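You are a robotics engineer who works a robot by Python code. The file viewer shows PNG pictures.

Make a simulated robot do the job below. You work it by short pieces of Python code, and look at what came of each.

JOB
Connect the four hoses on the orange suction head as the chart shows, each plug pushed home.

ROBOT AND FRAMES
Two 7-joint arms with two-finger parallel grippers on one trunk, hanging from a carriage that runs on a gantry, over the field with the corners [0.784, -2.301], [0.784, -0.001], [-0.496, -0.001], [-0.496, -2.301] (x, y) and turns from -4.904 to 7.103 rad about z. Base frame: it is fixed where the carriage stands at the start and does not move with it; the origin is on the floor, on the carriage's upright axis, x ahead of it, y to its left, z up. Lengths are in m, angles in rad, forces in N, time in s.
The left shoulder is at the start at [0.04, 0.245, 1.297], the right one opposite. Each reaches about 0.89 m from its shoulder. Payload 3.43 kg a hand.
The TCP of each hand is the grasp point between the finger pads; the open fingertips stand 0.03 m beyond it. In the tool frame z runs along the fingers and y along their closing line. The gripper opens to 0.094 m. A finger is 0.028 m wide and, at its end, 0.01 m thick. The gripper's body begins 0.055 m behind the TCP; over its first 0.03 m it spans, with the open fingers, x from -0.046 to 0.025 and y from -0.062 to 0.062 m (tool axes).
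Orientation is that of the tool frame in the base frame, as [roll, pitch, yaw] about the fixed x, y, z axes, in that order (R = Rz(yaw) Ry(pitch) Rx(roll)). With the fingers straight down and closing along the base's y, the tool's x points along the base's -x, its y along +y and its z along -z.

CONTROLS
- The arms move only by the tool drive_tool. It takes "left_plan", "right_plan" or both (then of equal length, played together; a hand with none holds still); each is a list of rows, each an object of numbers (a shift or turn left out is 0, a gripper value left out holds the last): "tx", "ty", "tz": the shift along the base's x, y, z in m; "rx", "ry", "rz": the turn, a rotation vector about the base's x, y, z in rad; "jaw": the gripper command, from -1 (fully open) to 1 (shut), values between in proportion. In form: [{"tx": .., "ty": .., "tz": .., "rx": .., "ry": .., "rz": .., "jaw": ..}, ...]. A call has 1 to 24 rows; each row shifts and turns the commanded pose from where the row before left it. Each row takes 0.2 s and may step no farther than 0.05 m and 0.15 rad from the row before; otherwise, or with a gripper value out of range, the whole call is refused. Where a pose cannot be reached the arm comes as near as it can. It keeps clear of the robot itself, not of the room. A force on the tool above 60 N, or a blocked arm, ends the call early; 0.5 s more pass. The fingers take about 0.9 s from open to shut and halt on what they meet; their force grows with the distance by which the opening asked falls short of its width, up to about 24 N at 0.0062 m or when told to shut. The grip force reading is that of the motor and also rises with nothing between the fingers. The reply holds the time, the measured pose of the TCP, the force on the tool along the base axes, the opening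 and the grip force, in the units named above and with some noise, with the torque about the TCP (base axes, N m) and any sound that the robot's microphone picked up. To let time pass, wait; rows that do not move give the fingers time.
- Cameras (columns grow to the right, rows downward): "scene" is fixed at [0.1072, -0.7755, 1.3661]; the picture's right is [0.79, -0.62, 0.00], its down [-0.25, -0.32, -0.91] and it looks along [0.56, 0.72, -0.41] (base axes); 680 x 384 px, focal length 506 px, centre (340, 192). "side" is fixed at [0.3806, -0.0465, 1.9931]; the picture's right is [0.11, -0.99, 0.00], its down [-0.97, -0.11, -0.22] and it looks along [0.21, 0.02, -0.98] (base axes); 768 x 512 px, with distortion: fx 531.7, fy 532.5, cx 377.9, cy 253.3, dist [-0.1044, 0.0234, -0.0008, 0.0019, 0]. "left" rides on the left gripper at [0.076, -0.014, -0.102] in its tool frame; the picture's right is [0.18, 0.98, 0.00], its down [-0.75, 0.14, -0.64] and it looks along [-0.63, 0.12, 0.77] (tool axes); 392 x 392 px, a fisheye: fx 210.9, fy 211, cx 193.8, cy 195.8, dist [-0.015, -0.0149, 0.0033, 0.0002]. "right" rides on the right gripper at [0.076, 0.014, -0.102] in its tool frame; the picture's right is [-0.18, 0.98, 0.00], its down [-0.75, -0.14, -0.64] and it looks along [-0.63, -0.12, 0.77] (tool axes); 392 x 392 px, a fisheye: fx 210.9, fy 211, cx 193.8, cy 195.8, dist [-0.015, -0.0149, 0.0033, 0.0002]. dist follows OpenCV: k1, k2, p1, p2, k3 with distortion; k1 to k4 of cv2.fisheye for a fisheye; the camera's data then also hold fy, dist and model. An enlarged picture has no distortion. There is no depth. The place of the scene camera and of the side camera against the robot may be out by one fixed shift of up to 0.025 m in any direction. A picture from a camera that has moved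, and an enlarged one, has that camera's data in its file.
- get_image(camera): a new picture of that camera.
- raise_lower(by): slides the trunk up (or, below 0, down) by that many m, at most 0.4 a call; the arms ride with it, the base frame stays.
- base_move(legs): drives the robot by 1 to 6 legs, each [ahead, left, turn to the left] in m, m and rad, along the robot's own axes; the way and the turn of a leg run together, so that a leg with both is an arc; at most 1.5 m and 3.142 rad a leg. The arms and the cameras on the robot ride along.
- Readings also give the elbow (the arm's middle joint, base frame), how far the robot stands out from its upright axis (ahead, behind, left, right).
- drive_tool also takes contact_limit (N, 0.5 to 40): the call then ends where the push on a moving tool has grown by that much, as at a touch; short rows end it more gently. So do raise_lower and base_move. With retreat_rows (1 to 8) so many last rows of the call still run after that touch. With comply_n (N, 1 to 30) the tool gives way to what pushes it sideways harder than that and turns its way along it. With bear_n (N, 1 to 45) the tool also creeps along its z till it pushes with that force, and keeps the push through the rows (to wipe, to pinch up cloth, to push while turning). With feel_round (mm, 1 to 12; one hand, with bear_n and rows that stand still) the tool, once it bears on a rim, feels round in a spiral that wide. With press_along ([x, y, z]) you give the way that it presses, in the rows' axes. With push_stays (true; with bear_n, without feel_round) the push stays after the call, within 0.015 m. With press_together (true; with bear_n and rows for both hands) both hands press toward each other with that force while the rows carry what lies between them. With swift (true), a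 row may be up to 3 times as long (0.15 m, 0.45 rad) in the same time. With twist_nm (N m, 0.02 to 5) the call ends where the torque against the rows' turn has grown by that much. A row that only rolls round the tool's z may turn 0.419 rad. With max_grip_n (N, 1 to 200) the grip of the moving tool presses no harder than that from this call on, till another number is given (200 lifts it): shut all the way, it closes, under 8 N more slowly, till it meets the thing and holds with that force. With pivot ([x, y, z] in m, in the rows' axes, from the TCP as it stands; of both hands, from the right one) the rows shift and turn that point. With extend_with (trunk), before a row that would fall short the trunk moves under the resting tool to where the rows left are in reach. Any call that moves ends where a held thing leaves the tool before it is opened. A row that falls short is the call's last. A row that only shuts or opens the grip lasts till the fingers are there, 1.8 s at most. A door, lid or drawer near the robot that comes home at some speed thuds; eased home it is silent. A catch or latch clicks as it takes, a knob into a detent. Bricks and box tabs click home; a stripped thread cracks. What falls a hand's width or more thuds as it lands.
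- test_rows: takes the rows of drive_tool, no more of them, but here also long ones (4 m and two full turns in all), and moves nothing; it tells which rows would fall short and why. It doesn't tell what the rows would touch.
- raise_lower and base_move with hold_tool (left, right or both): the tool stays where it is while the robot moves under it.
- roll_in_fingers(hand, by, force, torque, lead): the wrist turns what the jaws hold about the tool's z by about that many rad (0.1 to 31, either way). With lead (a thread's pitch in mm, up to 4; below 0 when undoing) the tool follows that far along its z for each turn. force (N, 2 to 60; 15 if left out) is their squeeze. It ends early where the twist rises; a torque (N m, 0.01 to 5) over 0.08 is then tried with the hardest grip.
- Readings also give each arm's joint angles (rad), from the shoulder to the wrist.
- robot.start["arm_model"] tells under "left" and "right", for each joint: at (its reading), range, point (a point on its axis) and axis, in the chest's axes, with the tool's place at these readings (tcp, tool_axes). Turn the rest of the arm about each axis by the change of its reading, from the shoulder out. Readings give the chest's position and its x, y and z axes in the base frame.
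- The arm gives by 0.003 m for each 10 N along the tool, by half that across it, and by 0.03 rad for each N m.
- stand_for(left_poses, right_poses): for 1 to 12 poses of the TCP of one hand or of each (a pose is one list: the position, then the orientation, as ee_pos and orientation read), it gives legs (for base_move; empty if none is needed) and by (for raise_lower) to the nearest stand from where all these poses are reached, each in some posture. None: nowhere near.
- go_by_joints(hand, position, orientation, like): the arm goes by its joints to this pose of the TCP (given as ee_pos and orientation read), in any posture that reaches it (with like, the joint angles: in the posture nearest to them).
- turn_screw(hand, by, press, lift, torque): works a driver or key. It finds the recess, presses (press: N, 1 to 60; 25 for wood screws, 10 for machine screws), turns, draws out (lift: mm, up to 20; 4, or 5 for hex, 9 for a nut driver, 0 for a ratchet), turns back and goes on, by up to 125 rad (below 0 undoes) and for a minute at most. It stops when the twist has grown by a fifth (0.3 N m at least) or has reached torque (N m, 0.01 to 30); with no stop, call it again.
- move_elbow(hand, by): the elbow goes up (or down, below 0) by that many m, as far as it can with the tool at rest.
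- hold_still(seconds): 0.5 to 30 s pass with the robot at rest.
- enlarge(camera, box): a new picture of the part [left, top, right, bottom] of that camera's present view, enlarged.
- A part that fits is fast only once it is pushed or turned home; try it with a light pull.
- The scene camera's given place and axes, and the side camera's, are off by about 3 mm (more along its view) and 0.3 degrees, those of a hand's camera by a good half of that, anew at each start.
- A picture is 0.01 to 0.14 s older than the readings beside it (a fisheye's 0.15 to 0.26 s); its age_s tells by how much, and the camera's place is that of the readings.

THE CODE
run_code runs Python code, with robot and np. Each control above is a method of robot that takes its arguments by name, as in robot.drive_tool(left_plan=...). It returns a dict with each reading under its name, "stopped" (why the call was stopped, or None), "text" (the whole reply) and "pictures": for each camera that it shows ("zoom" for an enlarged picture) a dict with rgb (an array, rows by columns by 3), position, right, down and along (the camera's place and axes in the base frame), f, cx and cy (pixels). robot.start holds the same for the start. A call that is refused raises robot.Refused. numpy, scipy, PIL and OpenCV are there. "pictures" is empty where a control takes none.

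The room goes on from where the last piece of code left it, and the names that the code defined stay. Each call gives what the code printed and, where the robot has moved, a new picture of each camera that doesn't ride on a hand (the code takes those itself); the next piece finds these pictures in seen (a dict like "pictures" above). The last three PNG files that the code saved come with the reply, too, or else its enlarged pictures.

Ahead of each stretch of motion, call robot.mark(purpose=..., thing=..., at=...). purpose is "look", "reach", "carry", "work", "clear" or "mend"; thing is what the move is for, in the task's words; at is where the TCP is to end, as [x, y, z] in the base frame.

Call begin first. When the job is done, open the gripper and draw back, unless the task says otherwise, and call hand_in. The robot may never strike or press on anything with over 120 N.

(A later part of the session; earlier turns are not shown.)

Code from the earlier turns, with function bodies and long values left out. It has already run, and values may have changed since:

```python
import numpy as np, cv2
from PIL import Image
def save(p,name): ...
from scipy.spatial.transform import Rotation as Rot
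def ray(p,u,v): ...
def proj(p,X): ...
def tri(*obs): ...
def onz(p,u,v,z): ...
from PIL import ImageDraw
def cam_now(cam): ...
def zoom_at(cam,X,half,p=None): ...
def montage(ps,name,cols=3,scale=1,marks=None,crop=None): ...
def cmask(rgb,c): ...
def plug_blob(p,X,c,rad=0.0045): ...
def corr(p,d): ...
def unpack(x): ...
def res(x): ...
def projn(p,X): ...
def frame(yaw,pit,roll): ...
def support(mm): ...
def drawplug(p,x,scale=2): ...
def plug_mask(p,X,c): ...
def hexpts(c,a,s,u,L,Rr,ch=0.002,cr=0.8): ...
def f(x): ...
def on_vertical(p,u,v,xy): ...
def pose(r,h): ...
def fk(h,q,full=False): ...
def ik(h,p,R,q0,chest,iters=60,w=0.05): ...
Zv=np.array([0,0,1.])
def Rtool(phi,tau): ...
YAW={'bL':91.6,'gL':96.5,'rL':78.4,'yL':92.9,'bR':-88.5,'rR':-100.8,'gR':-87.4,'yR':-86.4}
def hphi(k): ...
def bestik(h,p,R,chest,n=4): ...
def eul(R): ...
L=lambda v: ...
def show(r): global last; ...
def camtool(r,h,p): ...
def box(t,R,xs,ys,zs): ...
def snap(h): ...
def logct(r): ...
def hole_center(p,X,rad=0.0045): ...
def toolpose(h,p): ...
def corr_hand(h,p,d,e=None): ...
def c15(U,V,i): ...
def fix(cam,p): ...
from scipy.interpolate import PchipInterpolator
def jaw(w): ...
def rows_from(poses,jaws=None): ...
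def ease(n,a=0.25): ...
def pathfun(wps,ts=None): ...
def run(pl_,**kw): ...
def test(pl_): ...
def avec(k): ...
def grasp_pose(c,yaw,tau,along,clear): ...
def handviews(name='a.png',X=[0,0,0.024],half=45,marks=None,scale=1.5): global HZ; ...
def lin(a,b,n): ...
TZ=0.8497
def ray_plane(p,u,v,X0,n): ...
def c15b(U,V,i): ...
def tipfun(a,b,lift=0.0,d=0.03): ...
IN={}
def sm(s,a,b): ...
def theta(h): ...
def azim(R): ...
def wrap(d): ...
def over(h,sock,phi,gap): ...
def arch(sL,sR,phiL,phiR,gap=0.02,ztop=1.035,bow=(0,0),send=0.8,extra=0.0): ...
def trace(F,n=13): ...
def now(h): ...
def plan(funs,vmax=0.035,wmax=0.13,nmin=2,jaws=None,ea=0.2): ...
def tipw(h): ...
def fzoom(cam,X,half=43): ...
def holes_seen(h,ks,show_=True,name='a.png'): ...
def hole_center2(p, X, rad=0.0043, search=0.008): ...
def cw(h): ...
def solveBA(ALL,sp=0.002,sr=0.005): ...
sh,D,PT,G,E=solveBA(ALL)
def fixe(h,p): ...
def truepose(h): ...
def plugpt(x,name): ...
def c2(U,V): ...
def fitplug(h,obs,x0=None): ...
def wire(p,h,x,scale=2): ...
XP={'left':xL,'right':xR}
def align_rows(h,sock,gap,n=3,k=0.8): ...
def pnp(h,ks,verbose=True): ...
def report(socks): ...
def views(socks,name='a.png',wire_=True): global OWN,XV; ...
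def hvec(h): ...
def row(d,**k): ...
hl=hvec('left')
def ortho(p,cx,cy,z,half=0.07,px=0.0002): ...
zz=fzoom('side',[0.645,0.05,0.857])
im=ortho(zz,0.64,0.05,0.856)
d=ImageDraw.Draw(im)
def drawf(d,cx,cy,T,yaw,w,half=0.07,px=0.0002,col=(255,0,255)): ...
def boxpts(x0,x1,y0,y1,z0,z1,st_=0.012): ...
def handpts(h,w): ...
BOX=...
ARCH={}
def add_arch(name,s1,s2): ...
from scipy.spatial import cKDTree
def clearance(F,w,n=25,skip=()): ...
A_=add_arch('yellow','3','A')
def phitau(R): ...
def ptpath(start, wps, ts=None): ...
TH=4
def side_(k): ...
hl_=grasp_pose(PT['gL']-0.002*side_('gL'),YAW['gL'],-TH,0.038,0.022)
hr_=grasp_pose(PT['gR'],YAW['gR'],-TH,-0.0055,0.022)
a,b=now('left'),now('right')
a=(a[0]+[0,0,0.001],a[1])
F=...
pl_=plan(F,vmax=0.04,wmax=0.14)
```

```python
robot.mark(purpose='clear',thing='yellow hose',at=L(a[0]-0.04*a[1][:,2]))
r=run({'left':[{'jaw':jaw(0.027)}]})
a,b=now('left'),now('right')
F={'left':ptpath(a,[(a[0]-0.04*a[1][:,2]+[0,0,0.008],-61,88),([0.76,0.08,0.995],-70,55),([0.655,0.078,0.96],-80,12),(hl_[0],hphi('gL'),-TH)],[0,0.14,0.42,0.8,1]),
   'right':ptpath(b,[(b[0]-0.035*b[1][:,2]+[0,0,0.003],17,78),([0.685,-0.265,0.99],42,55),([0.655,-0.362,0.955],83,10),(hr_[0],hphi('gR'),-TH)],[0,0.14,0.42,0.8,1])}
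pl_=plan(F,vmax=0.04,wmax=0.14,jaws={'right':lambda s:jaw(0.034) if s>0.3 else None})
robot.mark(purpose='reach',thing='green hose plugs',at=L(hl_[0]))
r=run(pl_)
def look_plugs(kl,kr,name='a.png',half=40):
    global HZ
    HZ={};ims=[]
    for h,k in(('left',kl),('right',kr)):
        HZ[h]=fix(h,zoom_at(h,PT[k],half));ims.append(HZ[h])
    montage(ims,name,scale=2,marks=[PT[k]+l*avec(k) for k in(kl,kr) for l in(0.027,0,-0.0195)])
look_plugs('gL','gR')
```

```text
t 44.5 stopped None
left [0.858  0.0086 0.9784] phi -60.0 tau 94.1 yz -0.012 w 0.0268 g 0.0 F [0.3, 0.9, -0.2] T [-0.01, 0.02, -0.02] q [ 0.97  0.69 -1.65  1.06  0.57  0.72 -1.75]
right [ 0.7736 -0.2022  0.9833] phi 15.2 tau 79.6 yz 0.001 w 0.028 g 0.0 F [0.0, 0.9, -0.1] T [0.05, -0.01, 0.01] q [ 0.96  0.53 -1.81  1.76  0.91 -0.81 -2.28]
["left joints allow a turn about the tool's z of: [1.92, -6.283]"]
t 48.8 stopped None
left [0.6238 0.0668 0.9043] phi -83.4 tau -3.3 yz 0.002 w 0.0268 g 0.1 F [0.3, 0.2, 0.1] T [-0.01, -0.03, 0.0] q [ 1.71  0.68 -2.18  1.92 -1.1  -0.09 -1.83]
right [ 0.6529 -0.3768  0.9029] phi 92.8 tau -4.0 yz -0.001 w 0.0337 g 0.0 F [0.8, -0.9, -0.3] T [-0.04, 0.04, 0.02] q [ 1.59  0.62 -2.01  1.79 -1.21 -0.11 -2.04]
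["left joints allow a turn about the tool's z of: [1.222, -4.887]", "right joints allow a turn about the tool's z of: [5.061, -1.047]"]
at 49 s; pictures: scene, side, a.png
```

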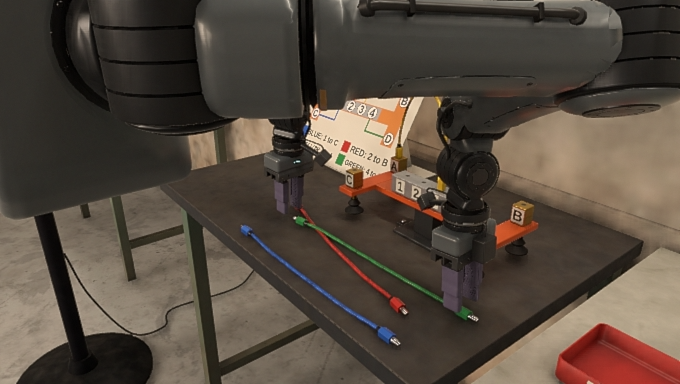

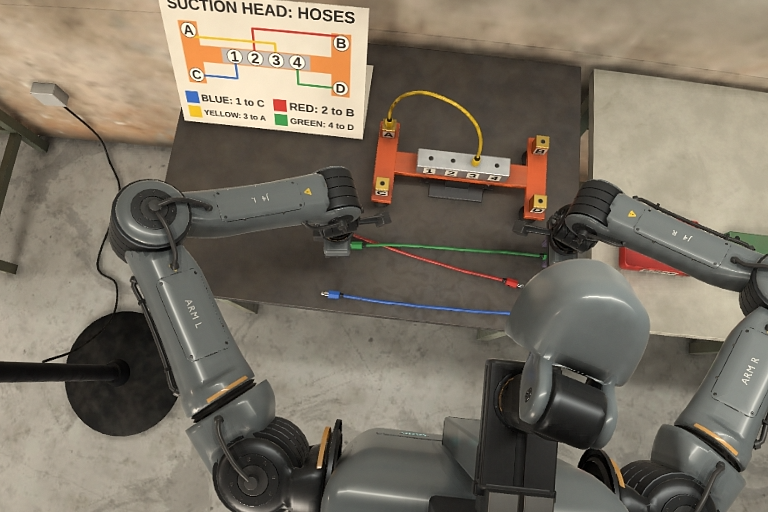

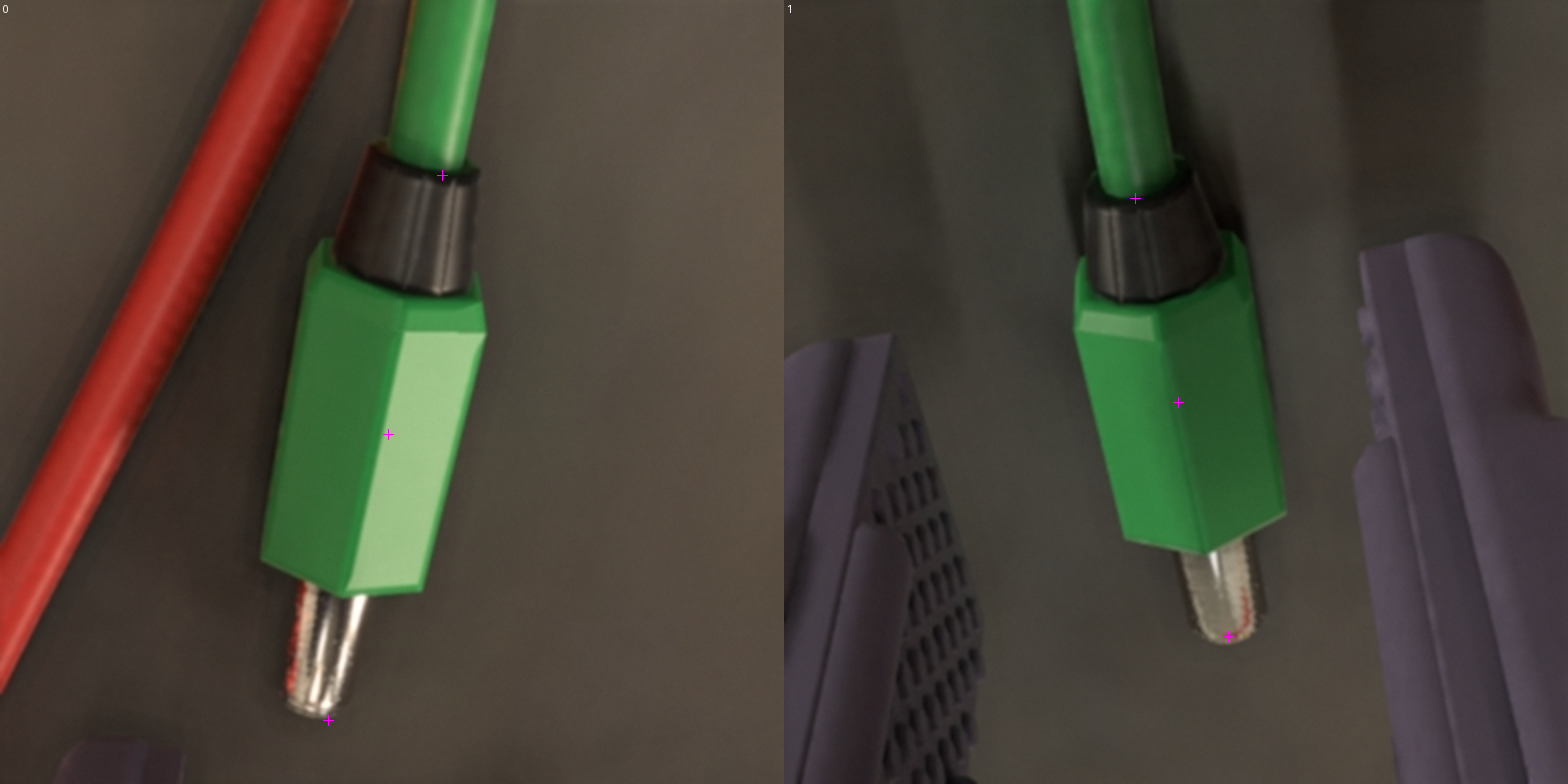

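```python
def refine(h,k,fer,tip):
    Fp=onz(HZ[h],*c2(*fer),0.8577);Tp=onz(HZ[h],*c2(*tip),0.8577);d=Tp-Fp;l=np.linalg.norm(d)
    c=(Tp+Fp)/2-0.0037*d/l;yaw=np.degrees(np.arctan2(d[1],d[0]));print(k,c,c-PT[k],round(yaw,1),round(l,4));return c,yaw
cL,yL_=refine('left','gL',(426,158),(313,697));cR,yR_=refine('right','gR',(1133,180),(1227,618))
a,b=now('left'),now('right')
l1=grasp_pose(cL-0.0015*side_('gL'),yL_,-TH,0.036,-0.001);r1=grasp_pose(cR,yR_,-TH,-0.0055,-0.001)
def twostage(a,g,dz=0.009):
    m=(g[0]+[0,0,dz],g[1]);return lin(a,m,3)+lin(m,g,5)
r=run({'left':twostage(a,l1),'right':twostage(b,r1)},contact_limit=3)
print(now('left')[0]-l1[0],now('right')[0]-r1[0])
```

```text
gL [0.6312 0.0302 0.8577] [ 0.0019 -0.0014  0.0004] 96.0 0.0452
gR [ 0.6518 -0.3832  0.8577] [ 0.      0.0016 -0.0004] -87.2 0.046
t 51.1 stopped stopped in row 8 (left hand): the force on the tool changed by as much as was asked; the commanded pose now lies on the row's line, as far along as the tool got
left [0.6244 0.064  0.8811] phi -84.3 tau -4.1 yz 0.006 w 0.0268 g 0.1 F [0.4, 0.3, 0.0] T [0.01, 0.01, -0.01] q [ 1.64  0.64 -2.19  1.86 -1.07 -0.11 -1.86]
right [ 0.6516 -0.3769  0.8811] phi 92.8 tau -4.0 yz -0.001 w 0.0337 g 0.0 F [-0.8, 1.0, 0.1] T [0.03, -0.01, -0.02] q [ 1.55  0.61 -2.04  1.75 -1.16 -0.13 -2.06]
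["left joints allow a turn about the tool's z of: [1.222, -4.887]", "right joints allow a turn about the tool's z of: [5.061, -1.047]", "stopped in row 8 (left hand): the force on the tool changed by as much as was asked; the commanded pose now lies on the row's line, as far along as the tool got"]
[-0.0012  0.0006  0.0012] [-0.0004 -0.0015  0.0021]
at 51 s; pictures: scene, side
```

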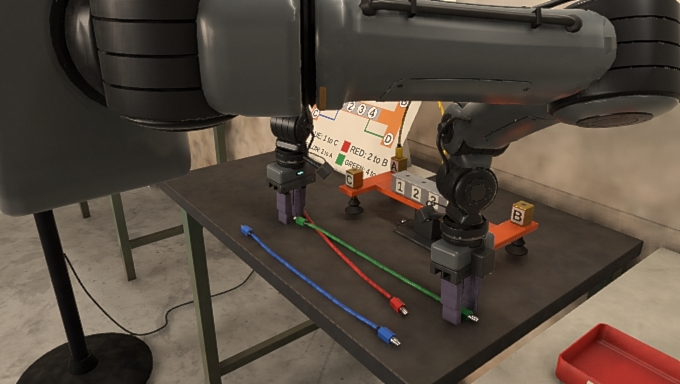

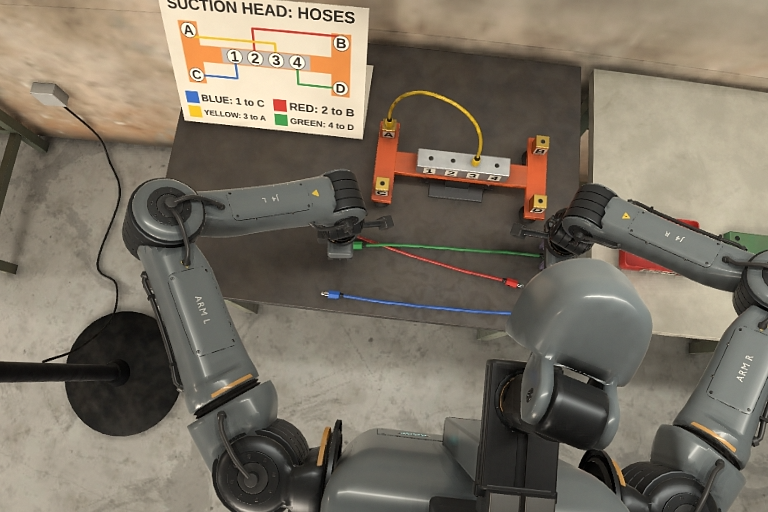

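```python
a=now('left');l2=grasp_pose(cL,yL_,-TH,-0.0055,0);l2=(np.r_[l2[0][:2],a[0][2]+0.0004],l2[1])
m=grasp_pose(cL,yL_,-TH,0.028,0);m=(np.r_[m[0][:2],a[0][2]+0.0004],m[1])
rl=lin(a,m,1)+lin(m,l2,4)
r=run({'left':rl,'right':[{'jaw':1.0}]+[{}]*4})
handviews(half=45,scale=2,marks=[cL,cR])
```

```text
t 52.5 stopped None
left [0.6315 0.0232 0.8816] phi -83.6 tau -4.1 yz 0.006 w 0.0268 g 0.0 F [0.2, 0.0, 0.1] T [0.05, 0.0, -0.01] q [ 1.62  0.54 -2.14  1.82 -1.1  -0.1  -1.78]
right [ 0.6517 -0.3771  0.8812] phi 92.8 tau -4.0 yz -0.001 w 0.0156 g 23.6 F [0.6, 1.1, 0.8] T [0.02, 0.01, 0.02] q [ 1.55  0.61 -2.04  1.75 -1.16 -0.13 -2.06]
["left joints allow a turn about the tool's z of: [1.396, -4.887]", "right joints allow a turn about the tool's z of: [5.061, -1.047]"]
at 53 s; pictures: scene, side, a.png
```

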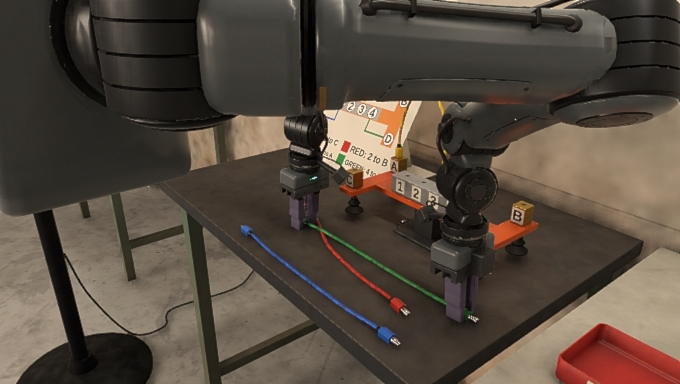

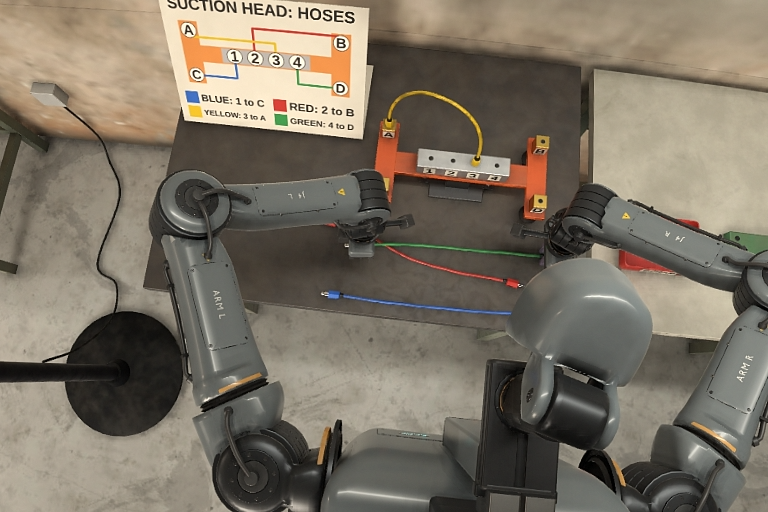

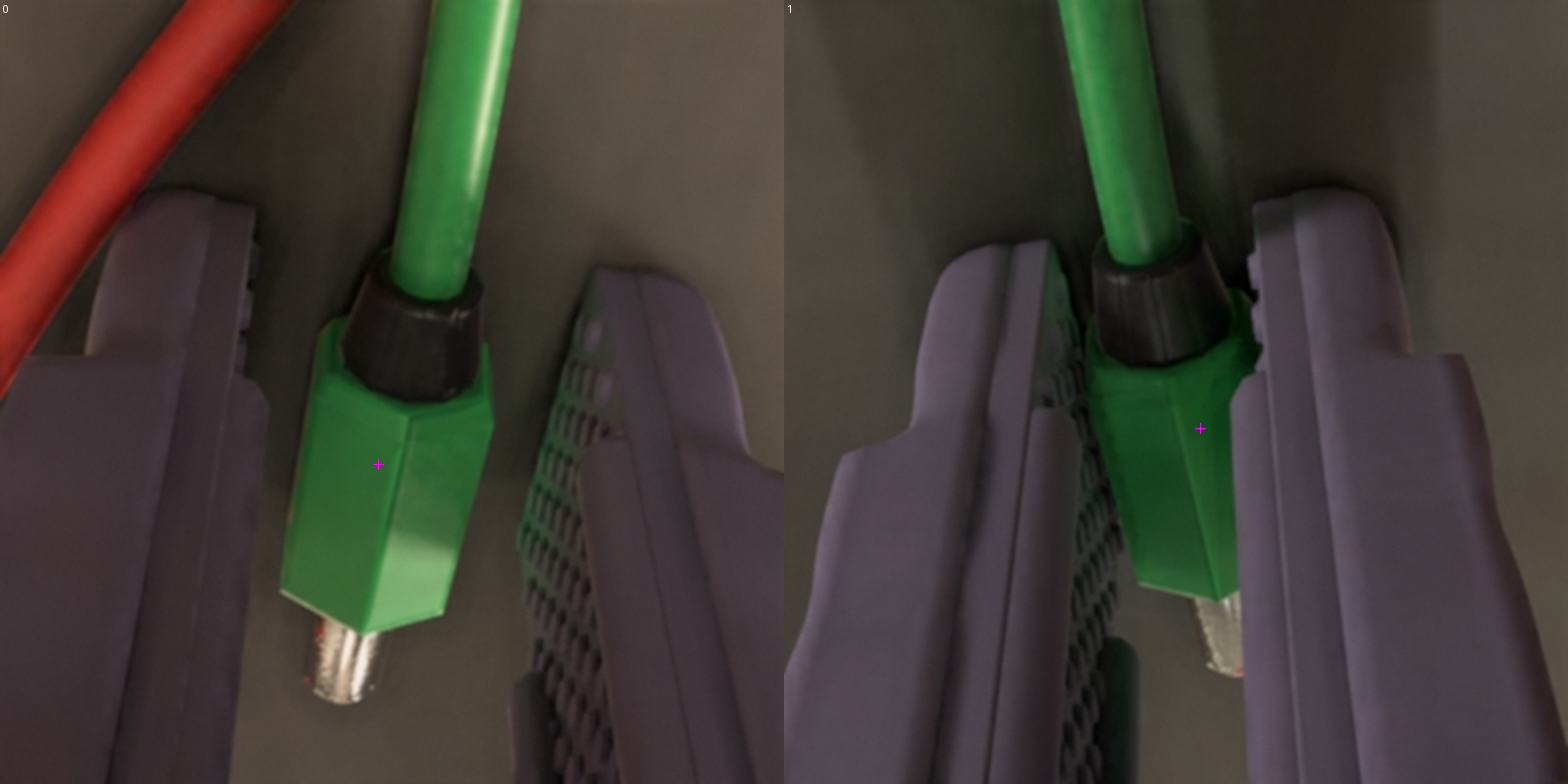

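```python
r=run({'left':[{'jaw':1.0}]})
def set_in(cL,cR,dth=-2):
    for h,c in(('left',cL),('right',cR)):
        t,R=now(h);cc=R.T@(c-t);cc[1]=0;th_=np.radians(-phitau(R)[1]+dth)
        IN[h]=dict(c=cc,a=np.array([-np.cos(th_),0,np.sin(th_)]))
    print(IN)
set_in(cL,cR)
for pL,pR in((-22,10),(-20,20)):
    F=arch('4','D',pL,pR,gap=0.014,ztop=1.025,bow=(-0.02,0))
    clearance(F,0.016)
F=arch('4','D',-22,12,gap=0.014,ztop=1.025,bow=(-0.02,0))
trace(F,9);pl_=plan(F,vmax=0.04,wmax=0.14);test(pl_)
```

```text
t 53.4 stopped None
left [0.6313 0.0231 0.8815] phi -83.6 tau -4.1 yz 0.006 w 0.0157 g 24.1 F [0.0, -0.2, 0.8] T [-0.01, 0.01, 0.0] q [ 1.62  0.54 -2.14  1.82 -1.1  -0.1  -1.78]
right [ 0.6517 -0.377   0.8812] phi 92.8 tau -4.0 yz -0.001 w 0.0156 g 23.6 F [0.0, -0.3, 0.9] T [-0.02, 0.02, -0.04] q [ 1.55  0.61 -2.04  1.75 -1.16 -0.13 -2.06]
["left joints allow a turn about the tool's z of: [1.396, -4.887]"]
{'left': {'c': array([-0.0052,  0.    ,  0.0241]), 'a': array([-0.9993,  0.    ,  0.0368])}, 'right': {'c': array([-0.0043,  0.    ,  0.0244]), 'a': array([-0.9994,  0.    ,  0.0347])}}
{'l:armL': (0.025, 0.0), 'l:table': (0.001, 0.0), 'l:yellow': (0.004, 0.75), 'r:armR': (0.013, 0.0), 'r:D': (0.018, 0.04), 'r:table': (0.001, 0.0)}
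{'l:armL': (0.025, 0.0), 'l:table': (0.001, 0.0), 'l:yellow': (0.004, 0.75), 'r:armR': (0.013, 0.0), 'r:D': (0.018, 0.04), 'r:table': (0.001, 0.0)}
left 0.0 [0.63  0.03  0.858] a [-0.11  0.99  0.03] wr [0.63 0.01 1.07] [ 1.56  0.56 -2.06  1.81 -1.16 -0.13 -1.81] 0.0 0.31 [0.54 0.24 1.28]
left 0.12 [0.631 0.026 0.913] a [-0.11  0.99 -0.08] wr [0.63 0.03 1.13] [ 1.64  0.7  -1.97  1.93 -1.17 -0.06 -1.83] 0.0 0.29 [0.52 0.28 1.3 ]
left 0.25 [0.628 0.018 0.963] a [-0.08  0.9  -0.42] wr [0.61 0.1  1.16] [ 1.58  1.01 -1.81  2.07 -0.99  0.04 -2.02] 0.0 0.44 [0.45 0.35 1.29]
left 0.38 [ 0.638 -0.015  1.   ] a [-0.02  0.64 -0.77] wr [0.57 0.13 1.14] [ 1.32  1.28 -1.68  2.22 -0.47 -0.01 -2.18] 0.0 0.3 [0.36 0.39 1.26]
left 0.5 [ 0.687 -0.077  1.021] a [ 0.04  0.28 -0.96] wr [0.56 0.08 1.08] [ 0.99  1.14 -1.66  2.15  0.22 -0.14 -2.29] 0.0 0.36 [0.38 0.37 1.2 ]
left 0.62 [ 0.744 -0.156  1.025] a [ 0.01  0.03 -1.  ] wr [ 0.57 -0.03  1.04] [ 0.83  0.75 -1.61  1.96  0.62 -0.38 -2.34] 0.0 0.55 [0.44 0.29 1.12]
left 0.75 [ 0.788 -0.215  1.025] a [ 0.  0. -1.] wr [ 0.6  -0.12  1.04] [ 0.84  0.44 -1.61  1.75  0.81 -0.59 -2.43] 0.0 0.57 [0.48 0.2  1.08]
left 0.88 [ 0.804 -0.239  1.013] a [ 0.  0. -1.] wr [ 0.61 -0.16  1.03] [ 0.87  0.32 -1.66  1.61  0.88 -0.64 -2.42] 0.0 0.58 [0.49 0.16 1.08]
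left 1.0 [ 0.804 -0.24   1.001] a [ 0.  0. -1.] wr [ 0.61 -0.16  1.01] [ 0.88  0.31 -1.7   1.57  0.9  -0.63 -2.39] 0.0 0.56 [0.49 0.15 1.08]
right 0.0 [ 0.651 -0.383  0.858] a [ 0.05 -1.    0.03] wr [ 0.65 -0.36  1.07] [ 1.53  0.61 -2.01  1.75 -1.18 -0.14 -2.06] 0.0 0.28 [ 0.53 -0.58  1.27]
right 0.12 [ 0.651 -0.379  0.913] a [ 0.05 -1.   -0.08] wr [ 0.65 -0.39  1.13] [ 1.62  0.73 -1.95  1.86 -1.19 -0.03 -2.08] 0.0 0.28 [ 0.51 -0.62  1.3 ]
right 0.25 [ 0.648 -0.371  0.963] a [ 0.04 -0.91 -0.42] wr [ 0.65 -0.45  1.16] [ 1.6   0.99 -1.81  1.93 -1.04  0.18 -2.23] 0.0 0.43 [ 0.45 -0.68  1.3 ]
right 0.38 [ 0.644 -0.361  1.   ] a [ 0.01 -0.64 -0.77] wr [ 0.62 -0.52  1.15] [ 1.39  1.26 -1.67  2.01 -0.67  0.36 -2.29] 0.0 0.5 [ 0.37 -0.73  1.27]
right 0.5 [ 0.646 -0.352  1.021] a [-0.04 -0.28 -0.96] wr [ 0.55 -0.53  1.09] [ 1.04  1.43 -1.65  2.14  0.02  0.28 -2.18] 0.0 0.37 [ 0.31 -0.74  1.26]
right 0.62 [ 0.674 -0.337  1.025] a [-0.01 -0.03 -1.  ] wr [ 0.5  -0.47  1.04] [ 0.75  1.26 -1.66  2.19  0.64 -0.07 -2.25] 0.0 0.32 [ 0.33 -0.73  1.2 ]
right 0.75 [ 0.715 -0.333  1.025] a [-0. -0. -1.] wr [ 0.51 -0.4   1.04] [ 0.62  1.01 -1.56  2.15  0.95 -0.42 -2.48] 0.0 0.36 [ 0.36 -0.68  1.13]
right 0.88 [ 0.739 -0.332  1.013] a [-0. -0. -1.] wr [ 0.53 -0.38  1.02] [ 0.58  0.9  -1.5   2.06  1.02 -0.48 -2.55] 0.0 0.45 [ 0.37 -0.66  1.1 ]
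right 1.0 [ 0.739 -0.332  1.001] a [-0. -0. -1.] wr [ 0.53 -0.38  1.01] [ 0.55  0.88 -1.47  2.03  1.01 -0.46 -2.54] 0.0 0.46 [ 0.37 -0.66  1.1 ]
24 every row is in reach
at 53 s; pictures: scene, side
```

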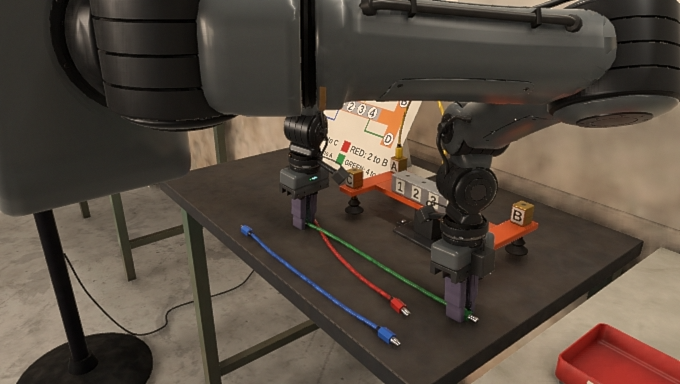

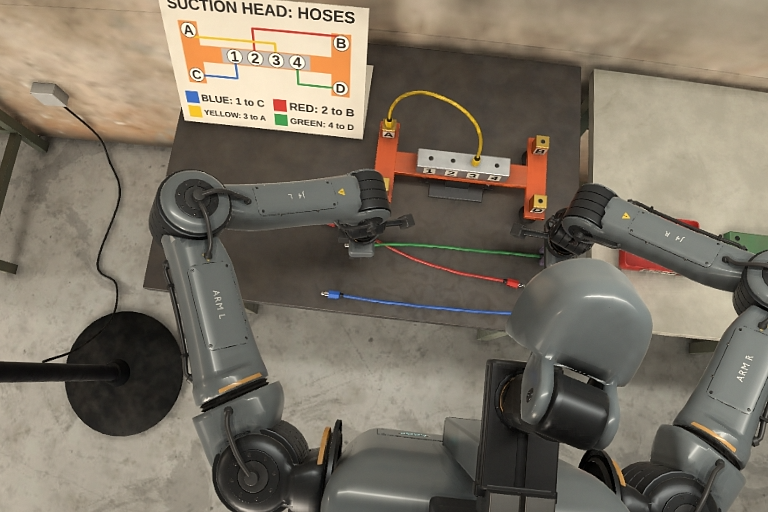

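```python
def offs(F,d,a,b,hands=('left','right')):
    def mk(f): return lambda s:(lambda p:(p[0]+np.array(d)*np.sin(np.pi*np.clip((s-a)/(b-a),0,1))**2,p[1]))(f(s))
    return {h:(mk(f) if h in hands else f) for h,f in F.items()}
F=offs(arch('4','D',-20,12,gap=0.012,ztop=1.025,bow=(-0.02,0)),[-0.022,-0.004,0],0.5,1.0)
clearance(F,0.016,n=41)
pl_=plan(F,vmax=0.042,wmax=0.143);test(pl_)
robot.mark(purpose='carry',thing='green hose to sockets 4 and D',at=L(F['left'](1)[0]))
r=run(pl_)
for h in XP: XP[h]=np.r_[IN[h]['c'],np.radians(theta(h)),0,np.radians(30)]
EC={'left':np.array([0,0.002,-0.002,0,0,0]),'right':np.array([0,-0.002,-0.001,0,0,0])}
for i in range(2): pnp('left','12BDC');pnp('right','C124B')
report({'left':'4','right':'D'});views({'left':'4','right':'D'})
montage([fixe(h,cam_now(h)) for h in('left','right')],'b.png',scale=2,marks=[PT[k] for k in 'AC1234BD'])
```

```text
{'l:man': (0.029, 1.0), 'l:armL': (0.025, 0.0), 'l:table': (0.001, 0.0), 'l:yellow': (0.016, 1.0), 'r:armR': (0.013, 0.0), 'r:D': (0.018, 0.05), 'r:table': (0.001, 0.0)}
24 every row is in reach
t 58.6 stopped None
left [ 0.7815 -0.2314  1.0049] phi -19.9 tau 87.9 yz -0.000 w 0.0157 g 23.7 F [-0.5, -0.3, -0.2] T [-0.03, 0.01, -0.03] q [ 0.91  0.28 -1.76  1.54  0.97 -0.68 -2.38]
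right [ 0.7164 -0.3385  1.0012] phi 12.3 tau 87.9 yz -0.006 w 0.0156 g 23.8 F [0.1, 0.2, 0.4] T [0.0, 0.02, 0.01] q [ 0.8   0.88 -1.79  2.    1.15 -0.51 -2.45]
["left joints allow a turn about the tool's z of: [1.396, -4.363]", "right joints allow a turn about the tool's z of: [5.585, -0.524]"]
left ['1', 'B'] corr [-0.0023  0.0001 -0.0031 -0.0014  0.0011 -0.0007] res [ 0.   0.1  0.1 -0. ]
right ['4', 'B'] corr [-0.0012 -0.003  -0.0005  0.0003  0.0006 -0.0012] res [-0.2 -0.   0.3  0.1]
left ['1', 'B'] corr [-0.0025 -0.0002 -0.0032 -0.0005  0.      0.    ] res [ 0.  0.  0. -0.]
right ['4', 'B'] corr [-0.0014 -0.0033 -0.0004  0.0007  0.0005 -0.0007] res [-0.1 -0.1  0.1  0.1]
left tip-socket [-0.0001 -0.      0.0098] axis [ 0.0004  0.0001 -1.    ]
right tip-socket [-0.0005 -0.0026  0.0089] axis [-0.0045  0.0043 -1.    ]
at 59 s; pictures: scene, side, a.png, b.png
```

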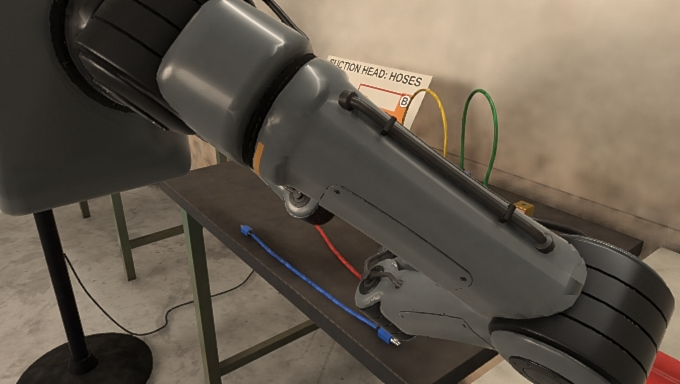

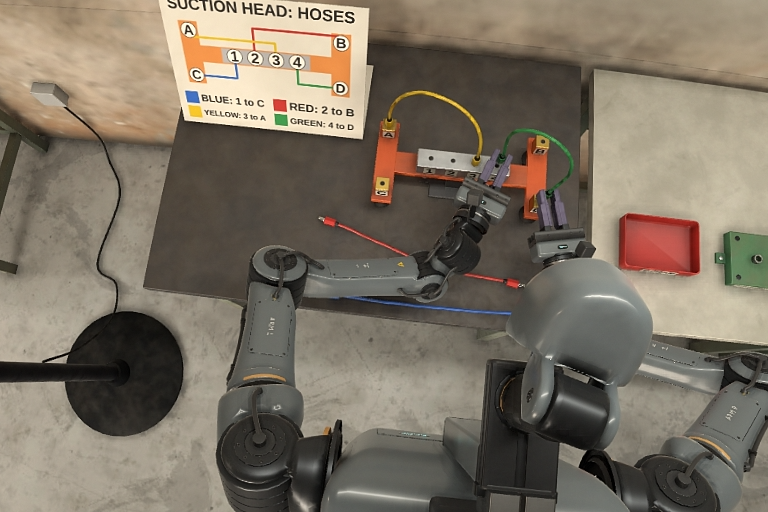

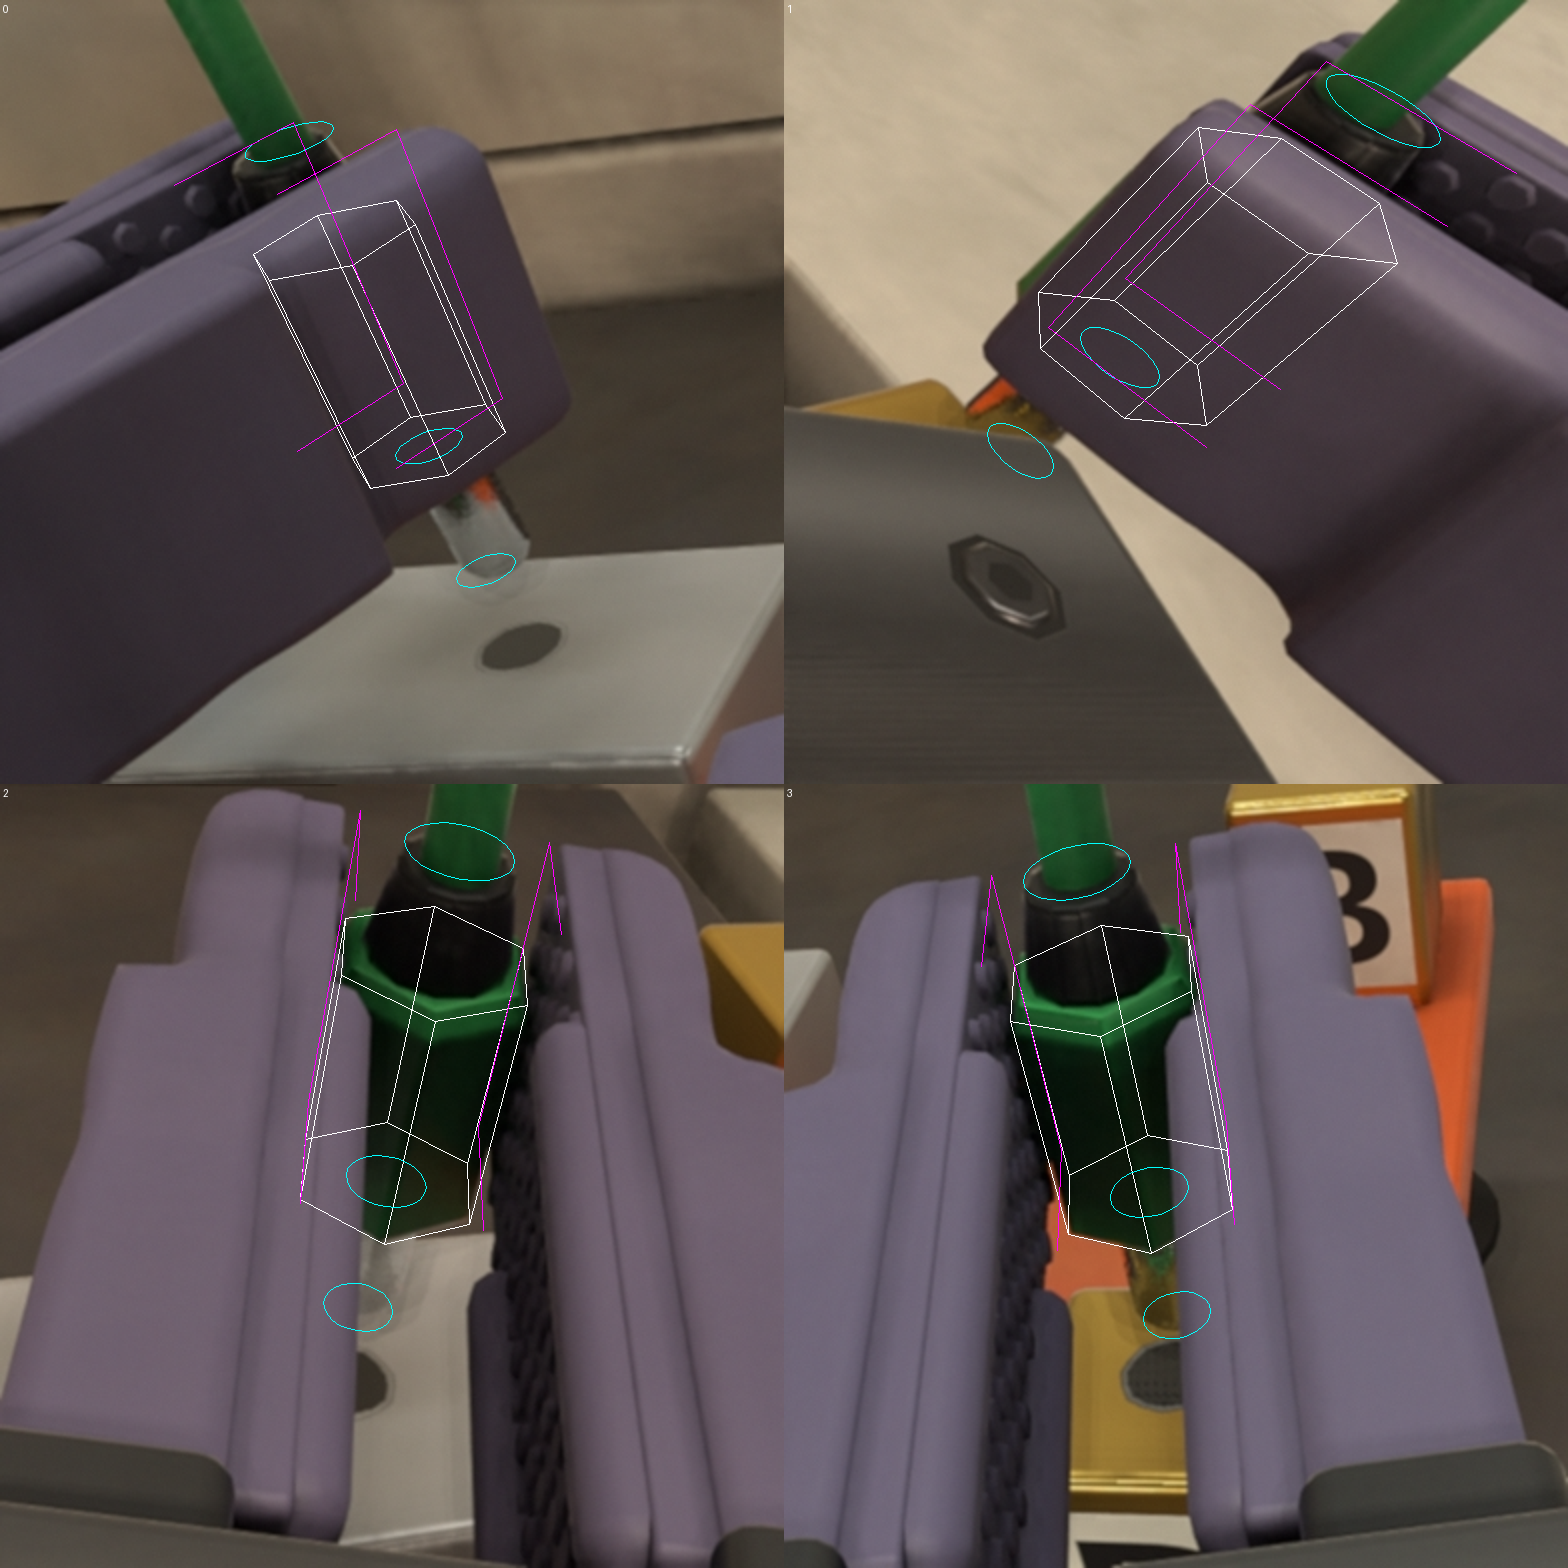

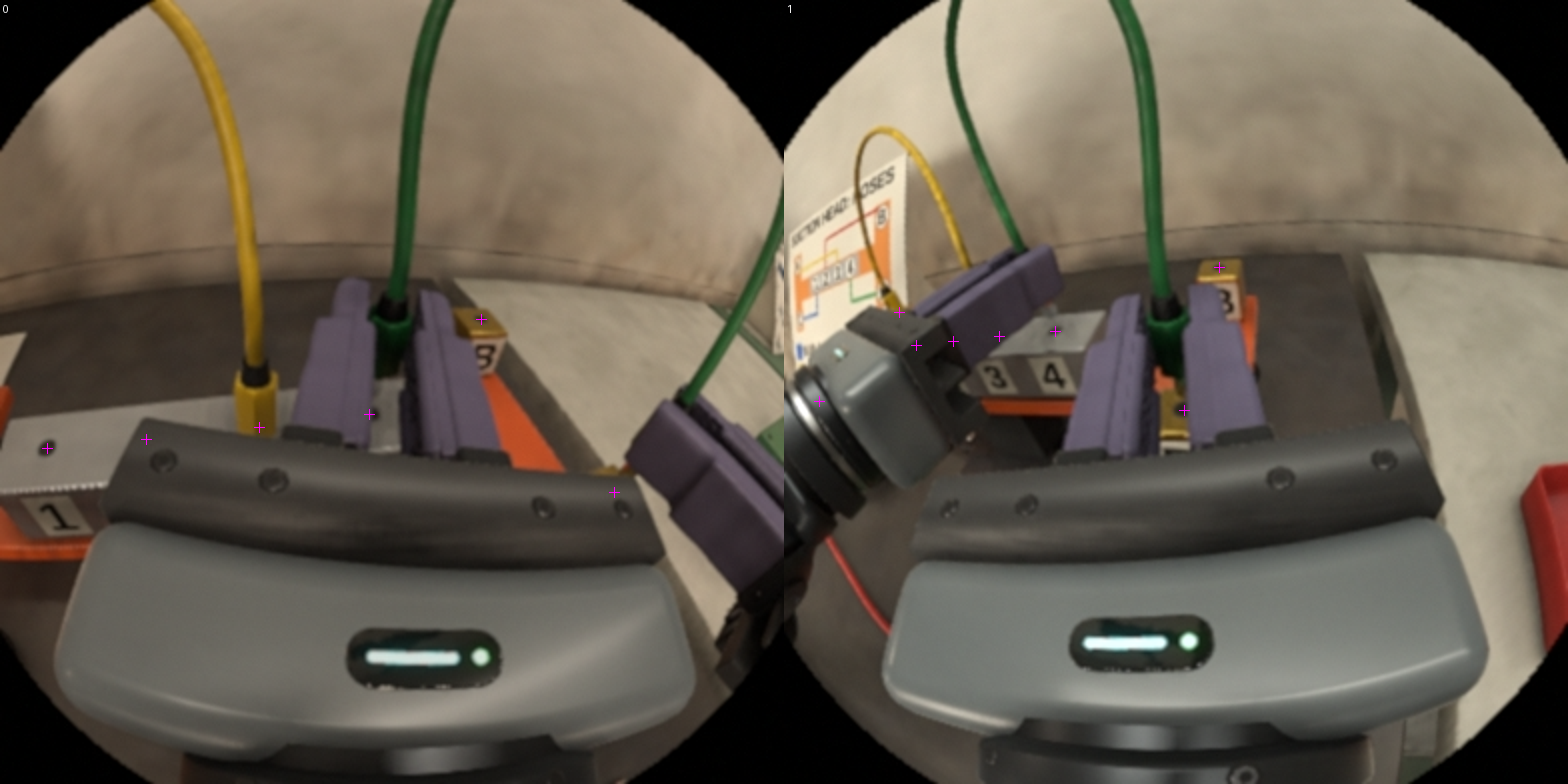

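```python
def holeview(socks,name='a.png',half=26):
    ims=[]
    for h,s in socks.items():
        t,R=truepose(h);tip=t+R@plugpt(XP[h],'tip')
        p=fixe(h,zoom_at(h,(PT[s]+tip)/2,half));w=wire(p,h,XP[h]);im=Image.fromarray(w['rgb']);d=ImageDraw.Draw(im)
        g=np.linspace(0,6.283,40);C=np.stack([np.cos(g),np.sin(g),0*g],1)
        d.line([tuple(q) for q in (projn(p,PT[s]+0.0043*C)+.5)*2-.5],fill=(255,0,0))
        if s in 'ABCD': d.line([tuple(q) for q in (projn(p,PT[s]+0.013*np.array([[1,1,0],[1,-1,0],[-1,-1,0],[-1,1,0],[1,1,0]]))+.5)*2-.5],fill=(255,0,0))
        ims.append(dict(p,rgb=np.array(im)))
    montage(ims,name)
XP['left'][3]=np.radians(3.5);XP['right'][3]=np.radians(3.5)
report({'left':'4','right':'D'});holeview({'left':'4','right':'D'})
```

```text
left tip-socket [ 0.0006 -0.0003  0.0099] axis [ 0.0232 -0.0082 -0.9997]
right tip-socket [ 0.0002 -0.0024  0.0089] axis [ 0.0212  0.0098 -0.9997]
at 59 s; pictures: a.png
```

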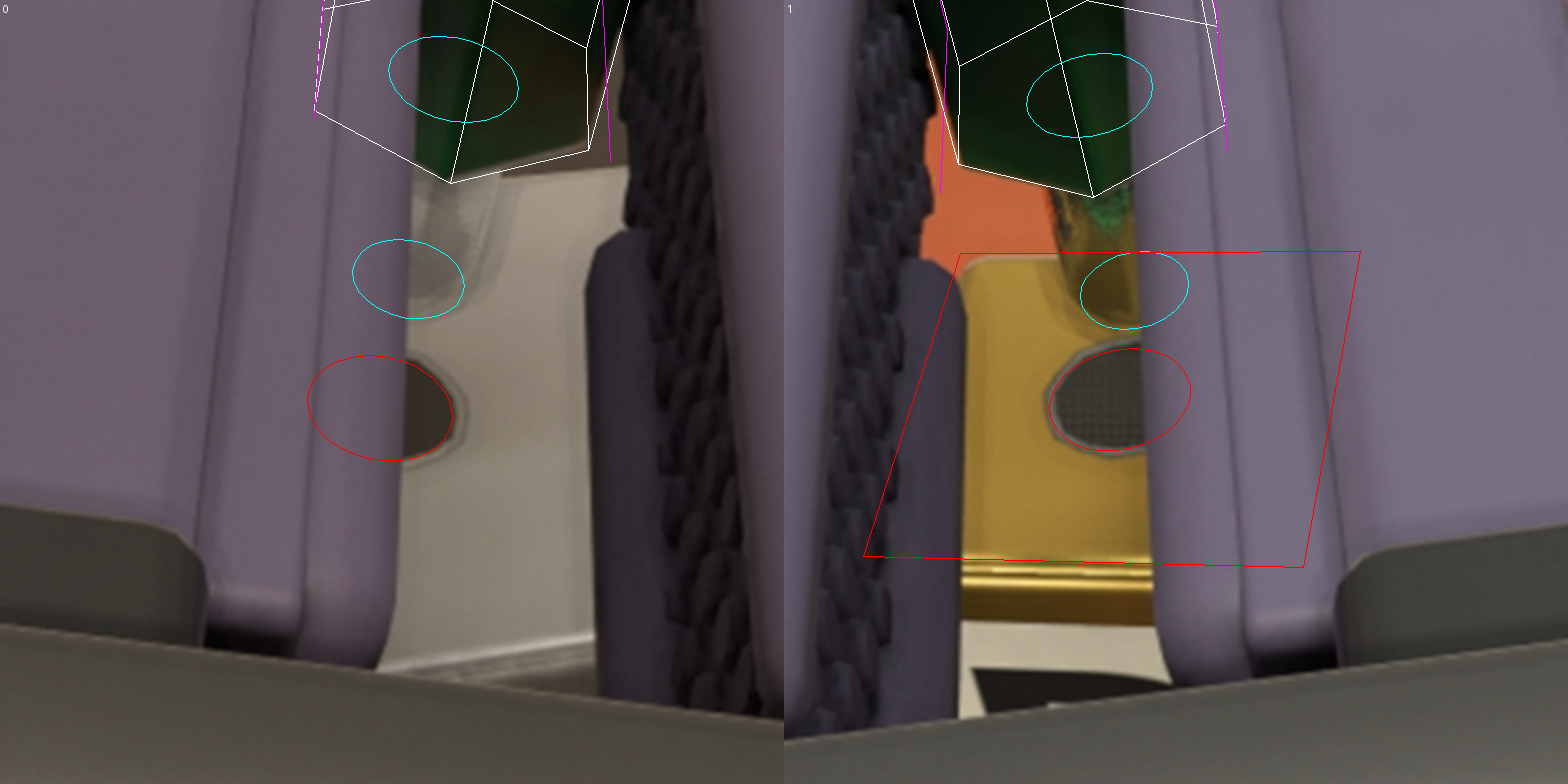

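```python
def enter(socks,ff={'left':0.0018,'right':0.0022}):
    P={}
    for h,s in socks.items():
        rows,tt=align_rows(h,s,0.003,n=2,k=0.8);hv=hvec(h)
        P[h]=rows+[row([0,0,-0.003])]*2+[row(-0.003*Zv-ff[h]/4*hv)]*4
    return P,tt
P,tt=enter({'left':'4','right':'D'})
robot.mark(purpose='work',thing='green plugs into sockets 4 and D',at=L(tt-[0,0,0.018]))
r=run(P,contact_limit=15)
pnp('left','1B');pnp('right','B1');report({'left':'4','right':'D'});views({'left':'4','right':'D'})
```

```text
t 60.5 stopped stopped in row 7 (right hand): the force on the tool changed by as much as was asked; the commanded pose now lies on the row's line, as far along as the tool got
left [ 0.7825 -0.2326  0.9952] phi -19.9 tau 87.4 yz -0.006 w 0.0157 g 23.8 F [-0.4, 0.6, 2.6] T [-0.03, -0.08, 0.01] q [ 0.89  0.27 -1.76  1.52  0.96 -0.67 -2.38]
right [ 0.7149 -0.3348  0.9919] phi 11.8 tau 87.0 yz 0.005 w 0.0156 g 24.5 F [-1.5, -2.7, -0.9] T [-0.08, 0.07, -0.09] q [ 0.8   0.86 -1.82  1.98  1.17 -0.53 -2.46]
["left joints allow a turn about the tool's z of: [1.396, -4.363]", "right joints allow a turn about the tool's z of: [6.109, -0.524]", "stopped in row 7 (right hand): the force on the tool changed by as much as was asked; the commanded pose now lies on the row's line, as far along as the tool got"]
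left ['1', 'B'] corr [-0.003   0.0009 -0.0024  0.0009 -0.      0.    ] res [-0.1 -0.   0.   0. ]
right ['B'] corr [-0.0014 -0.0041 -0.0008 -0.0004  0.0003 -0.0008] res [0.1 0. ]
left tip-socket [ 0.0002 -0.0014  0.0002] axis [ 0.017   0.0015 -0.9999]
right tip-socket [-0.0014 -0.0009 -0.0016] axis [ 0.0089 -0.0048 -0.9999]
at 60 s; pictures: scene, side, a.png
```

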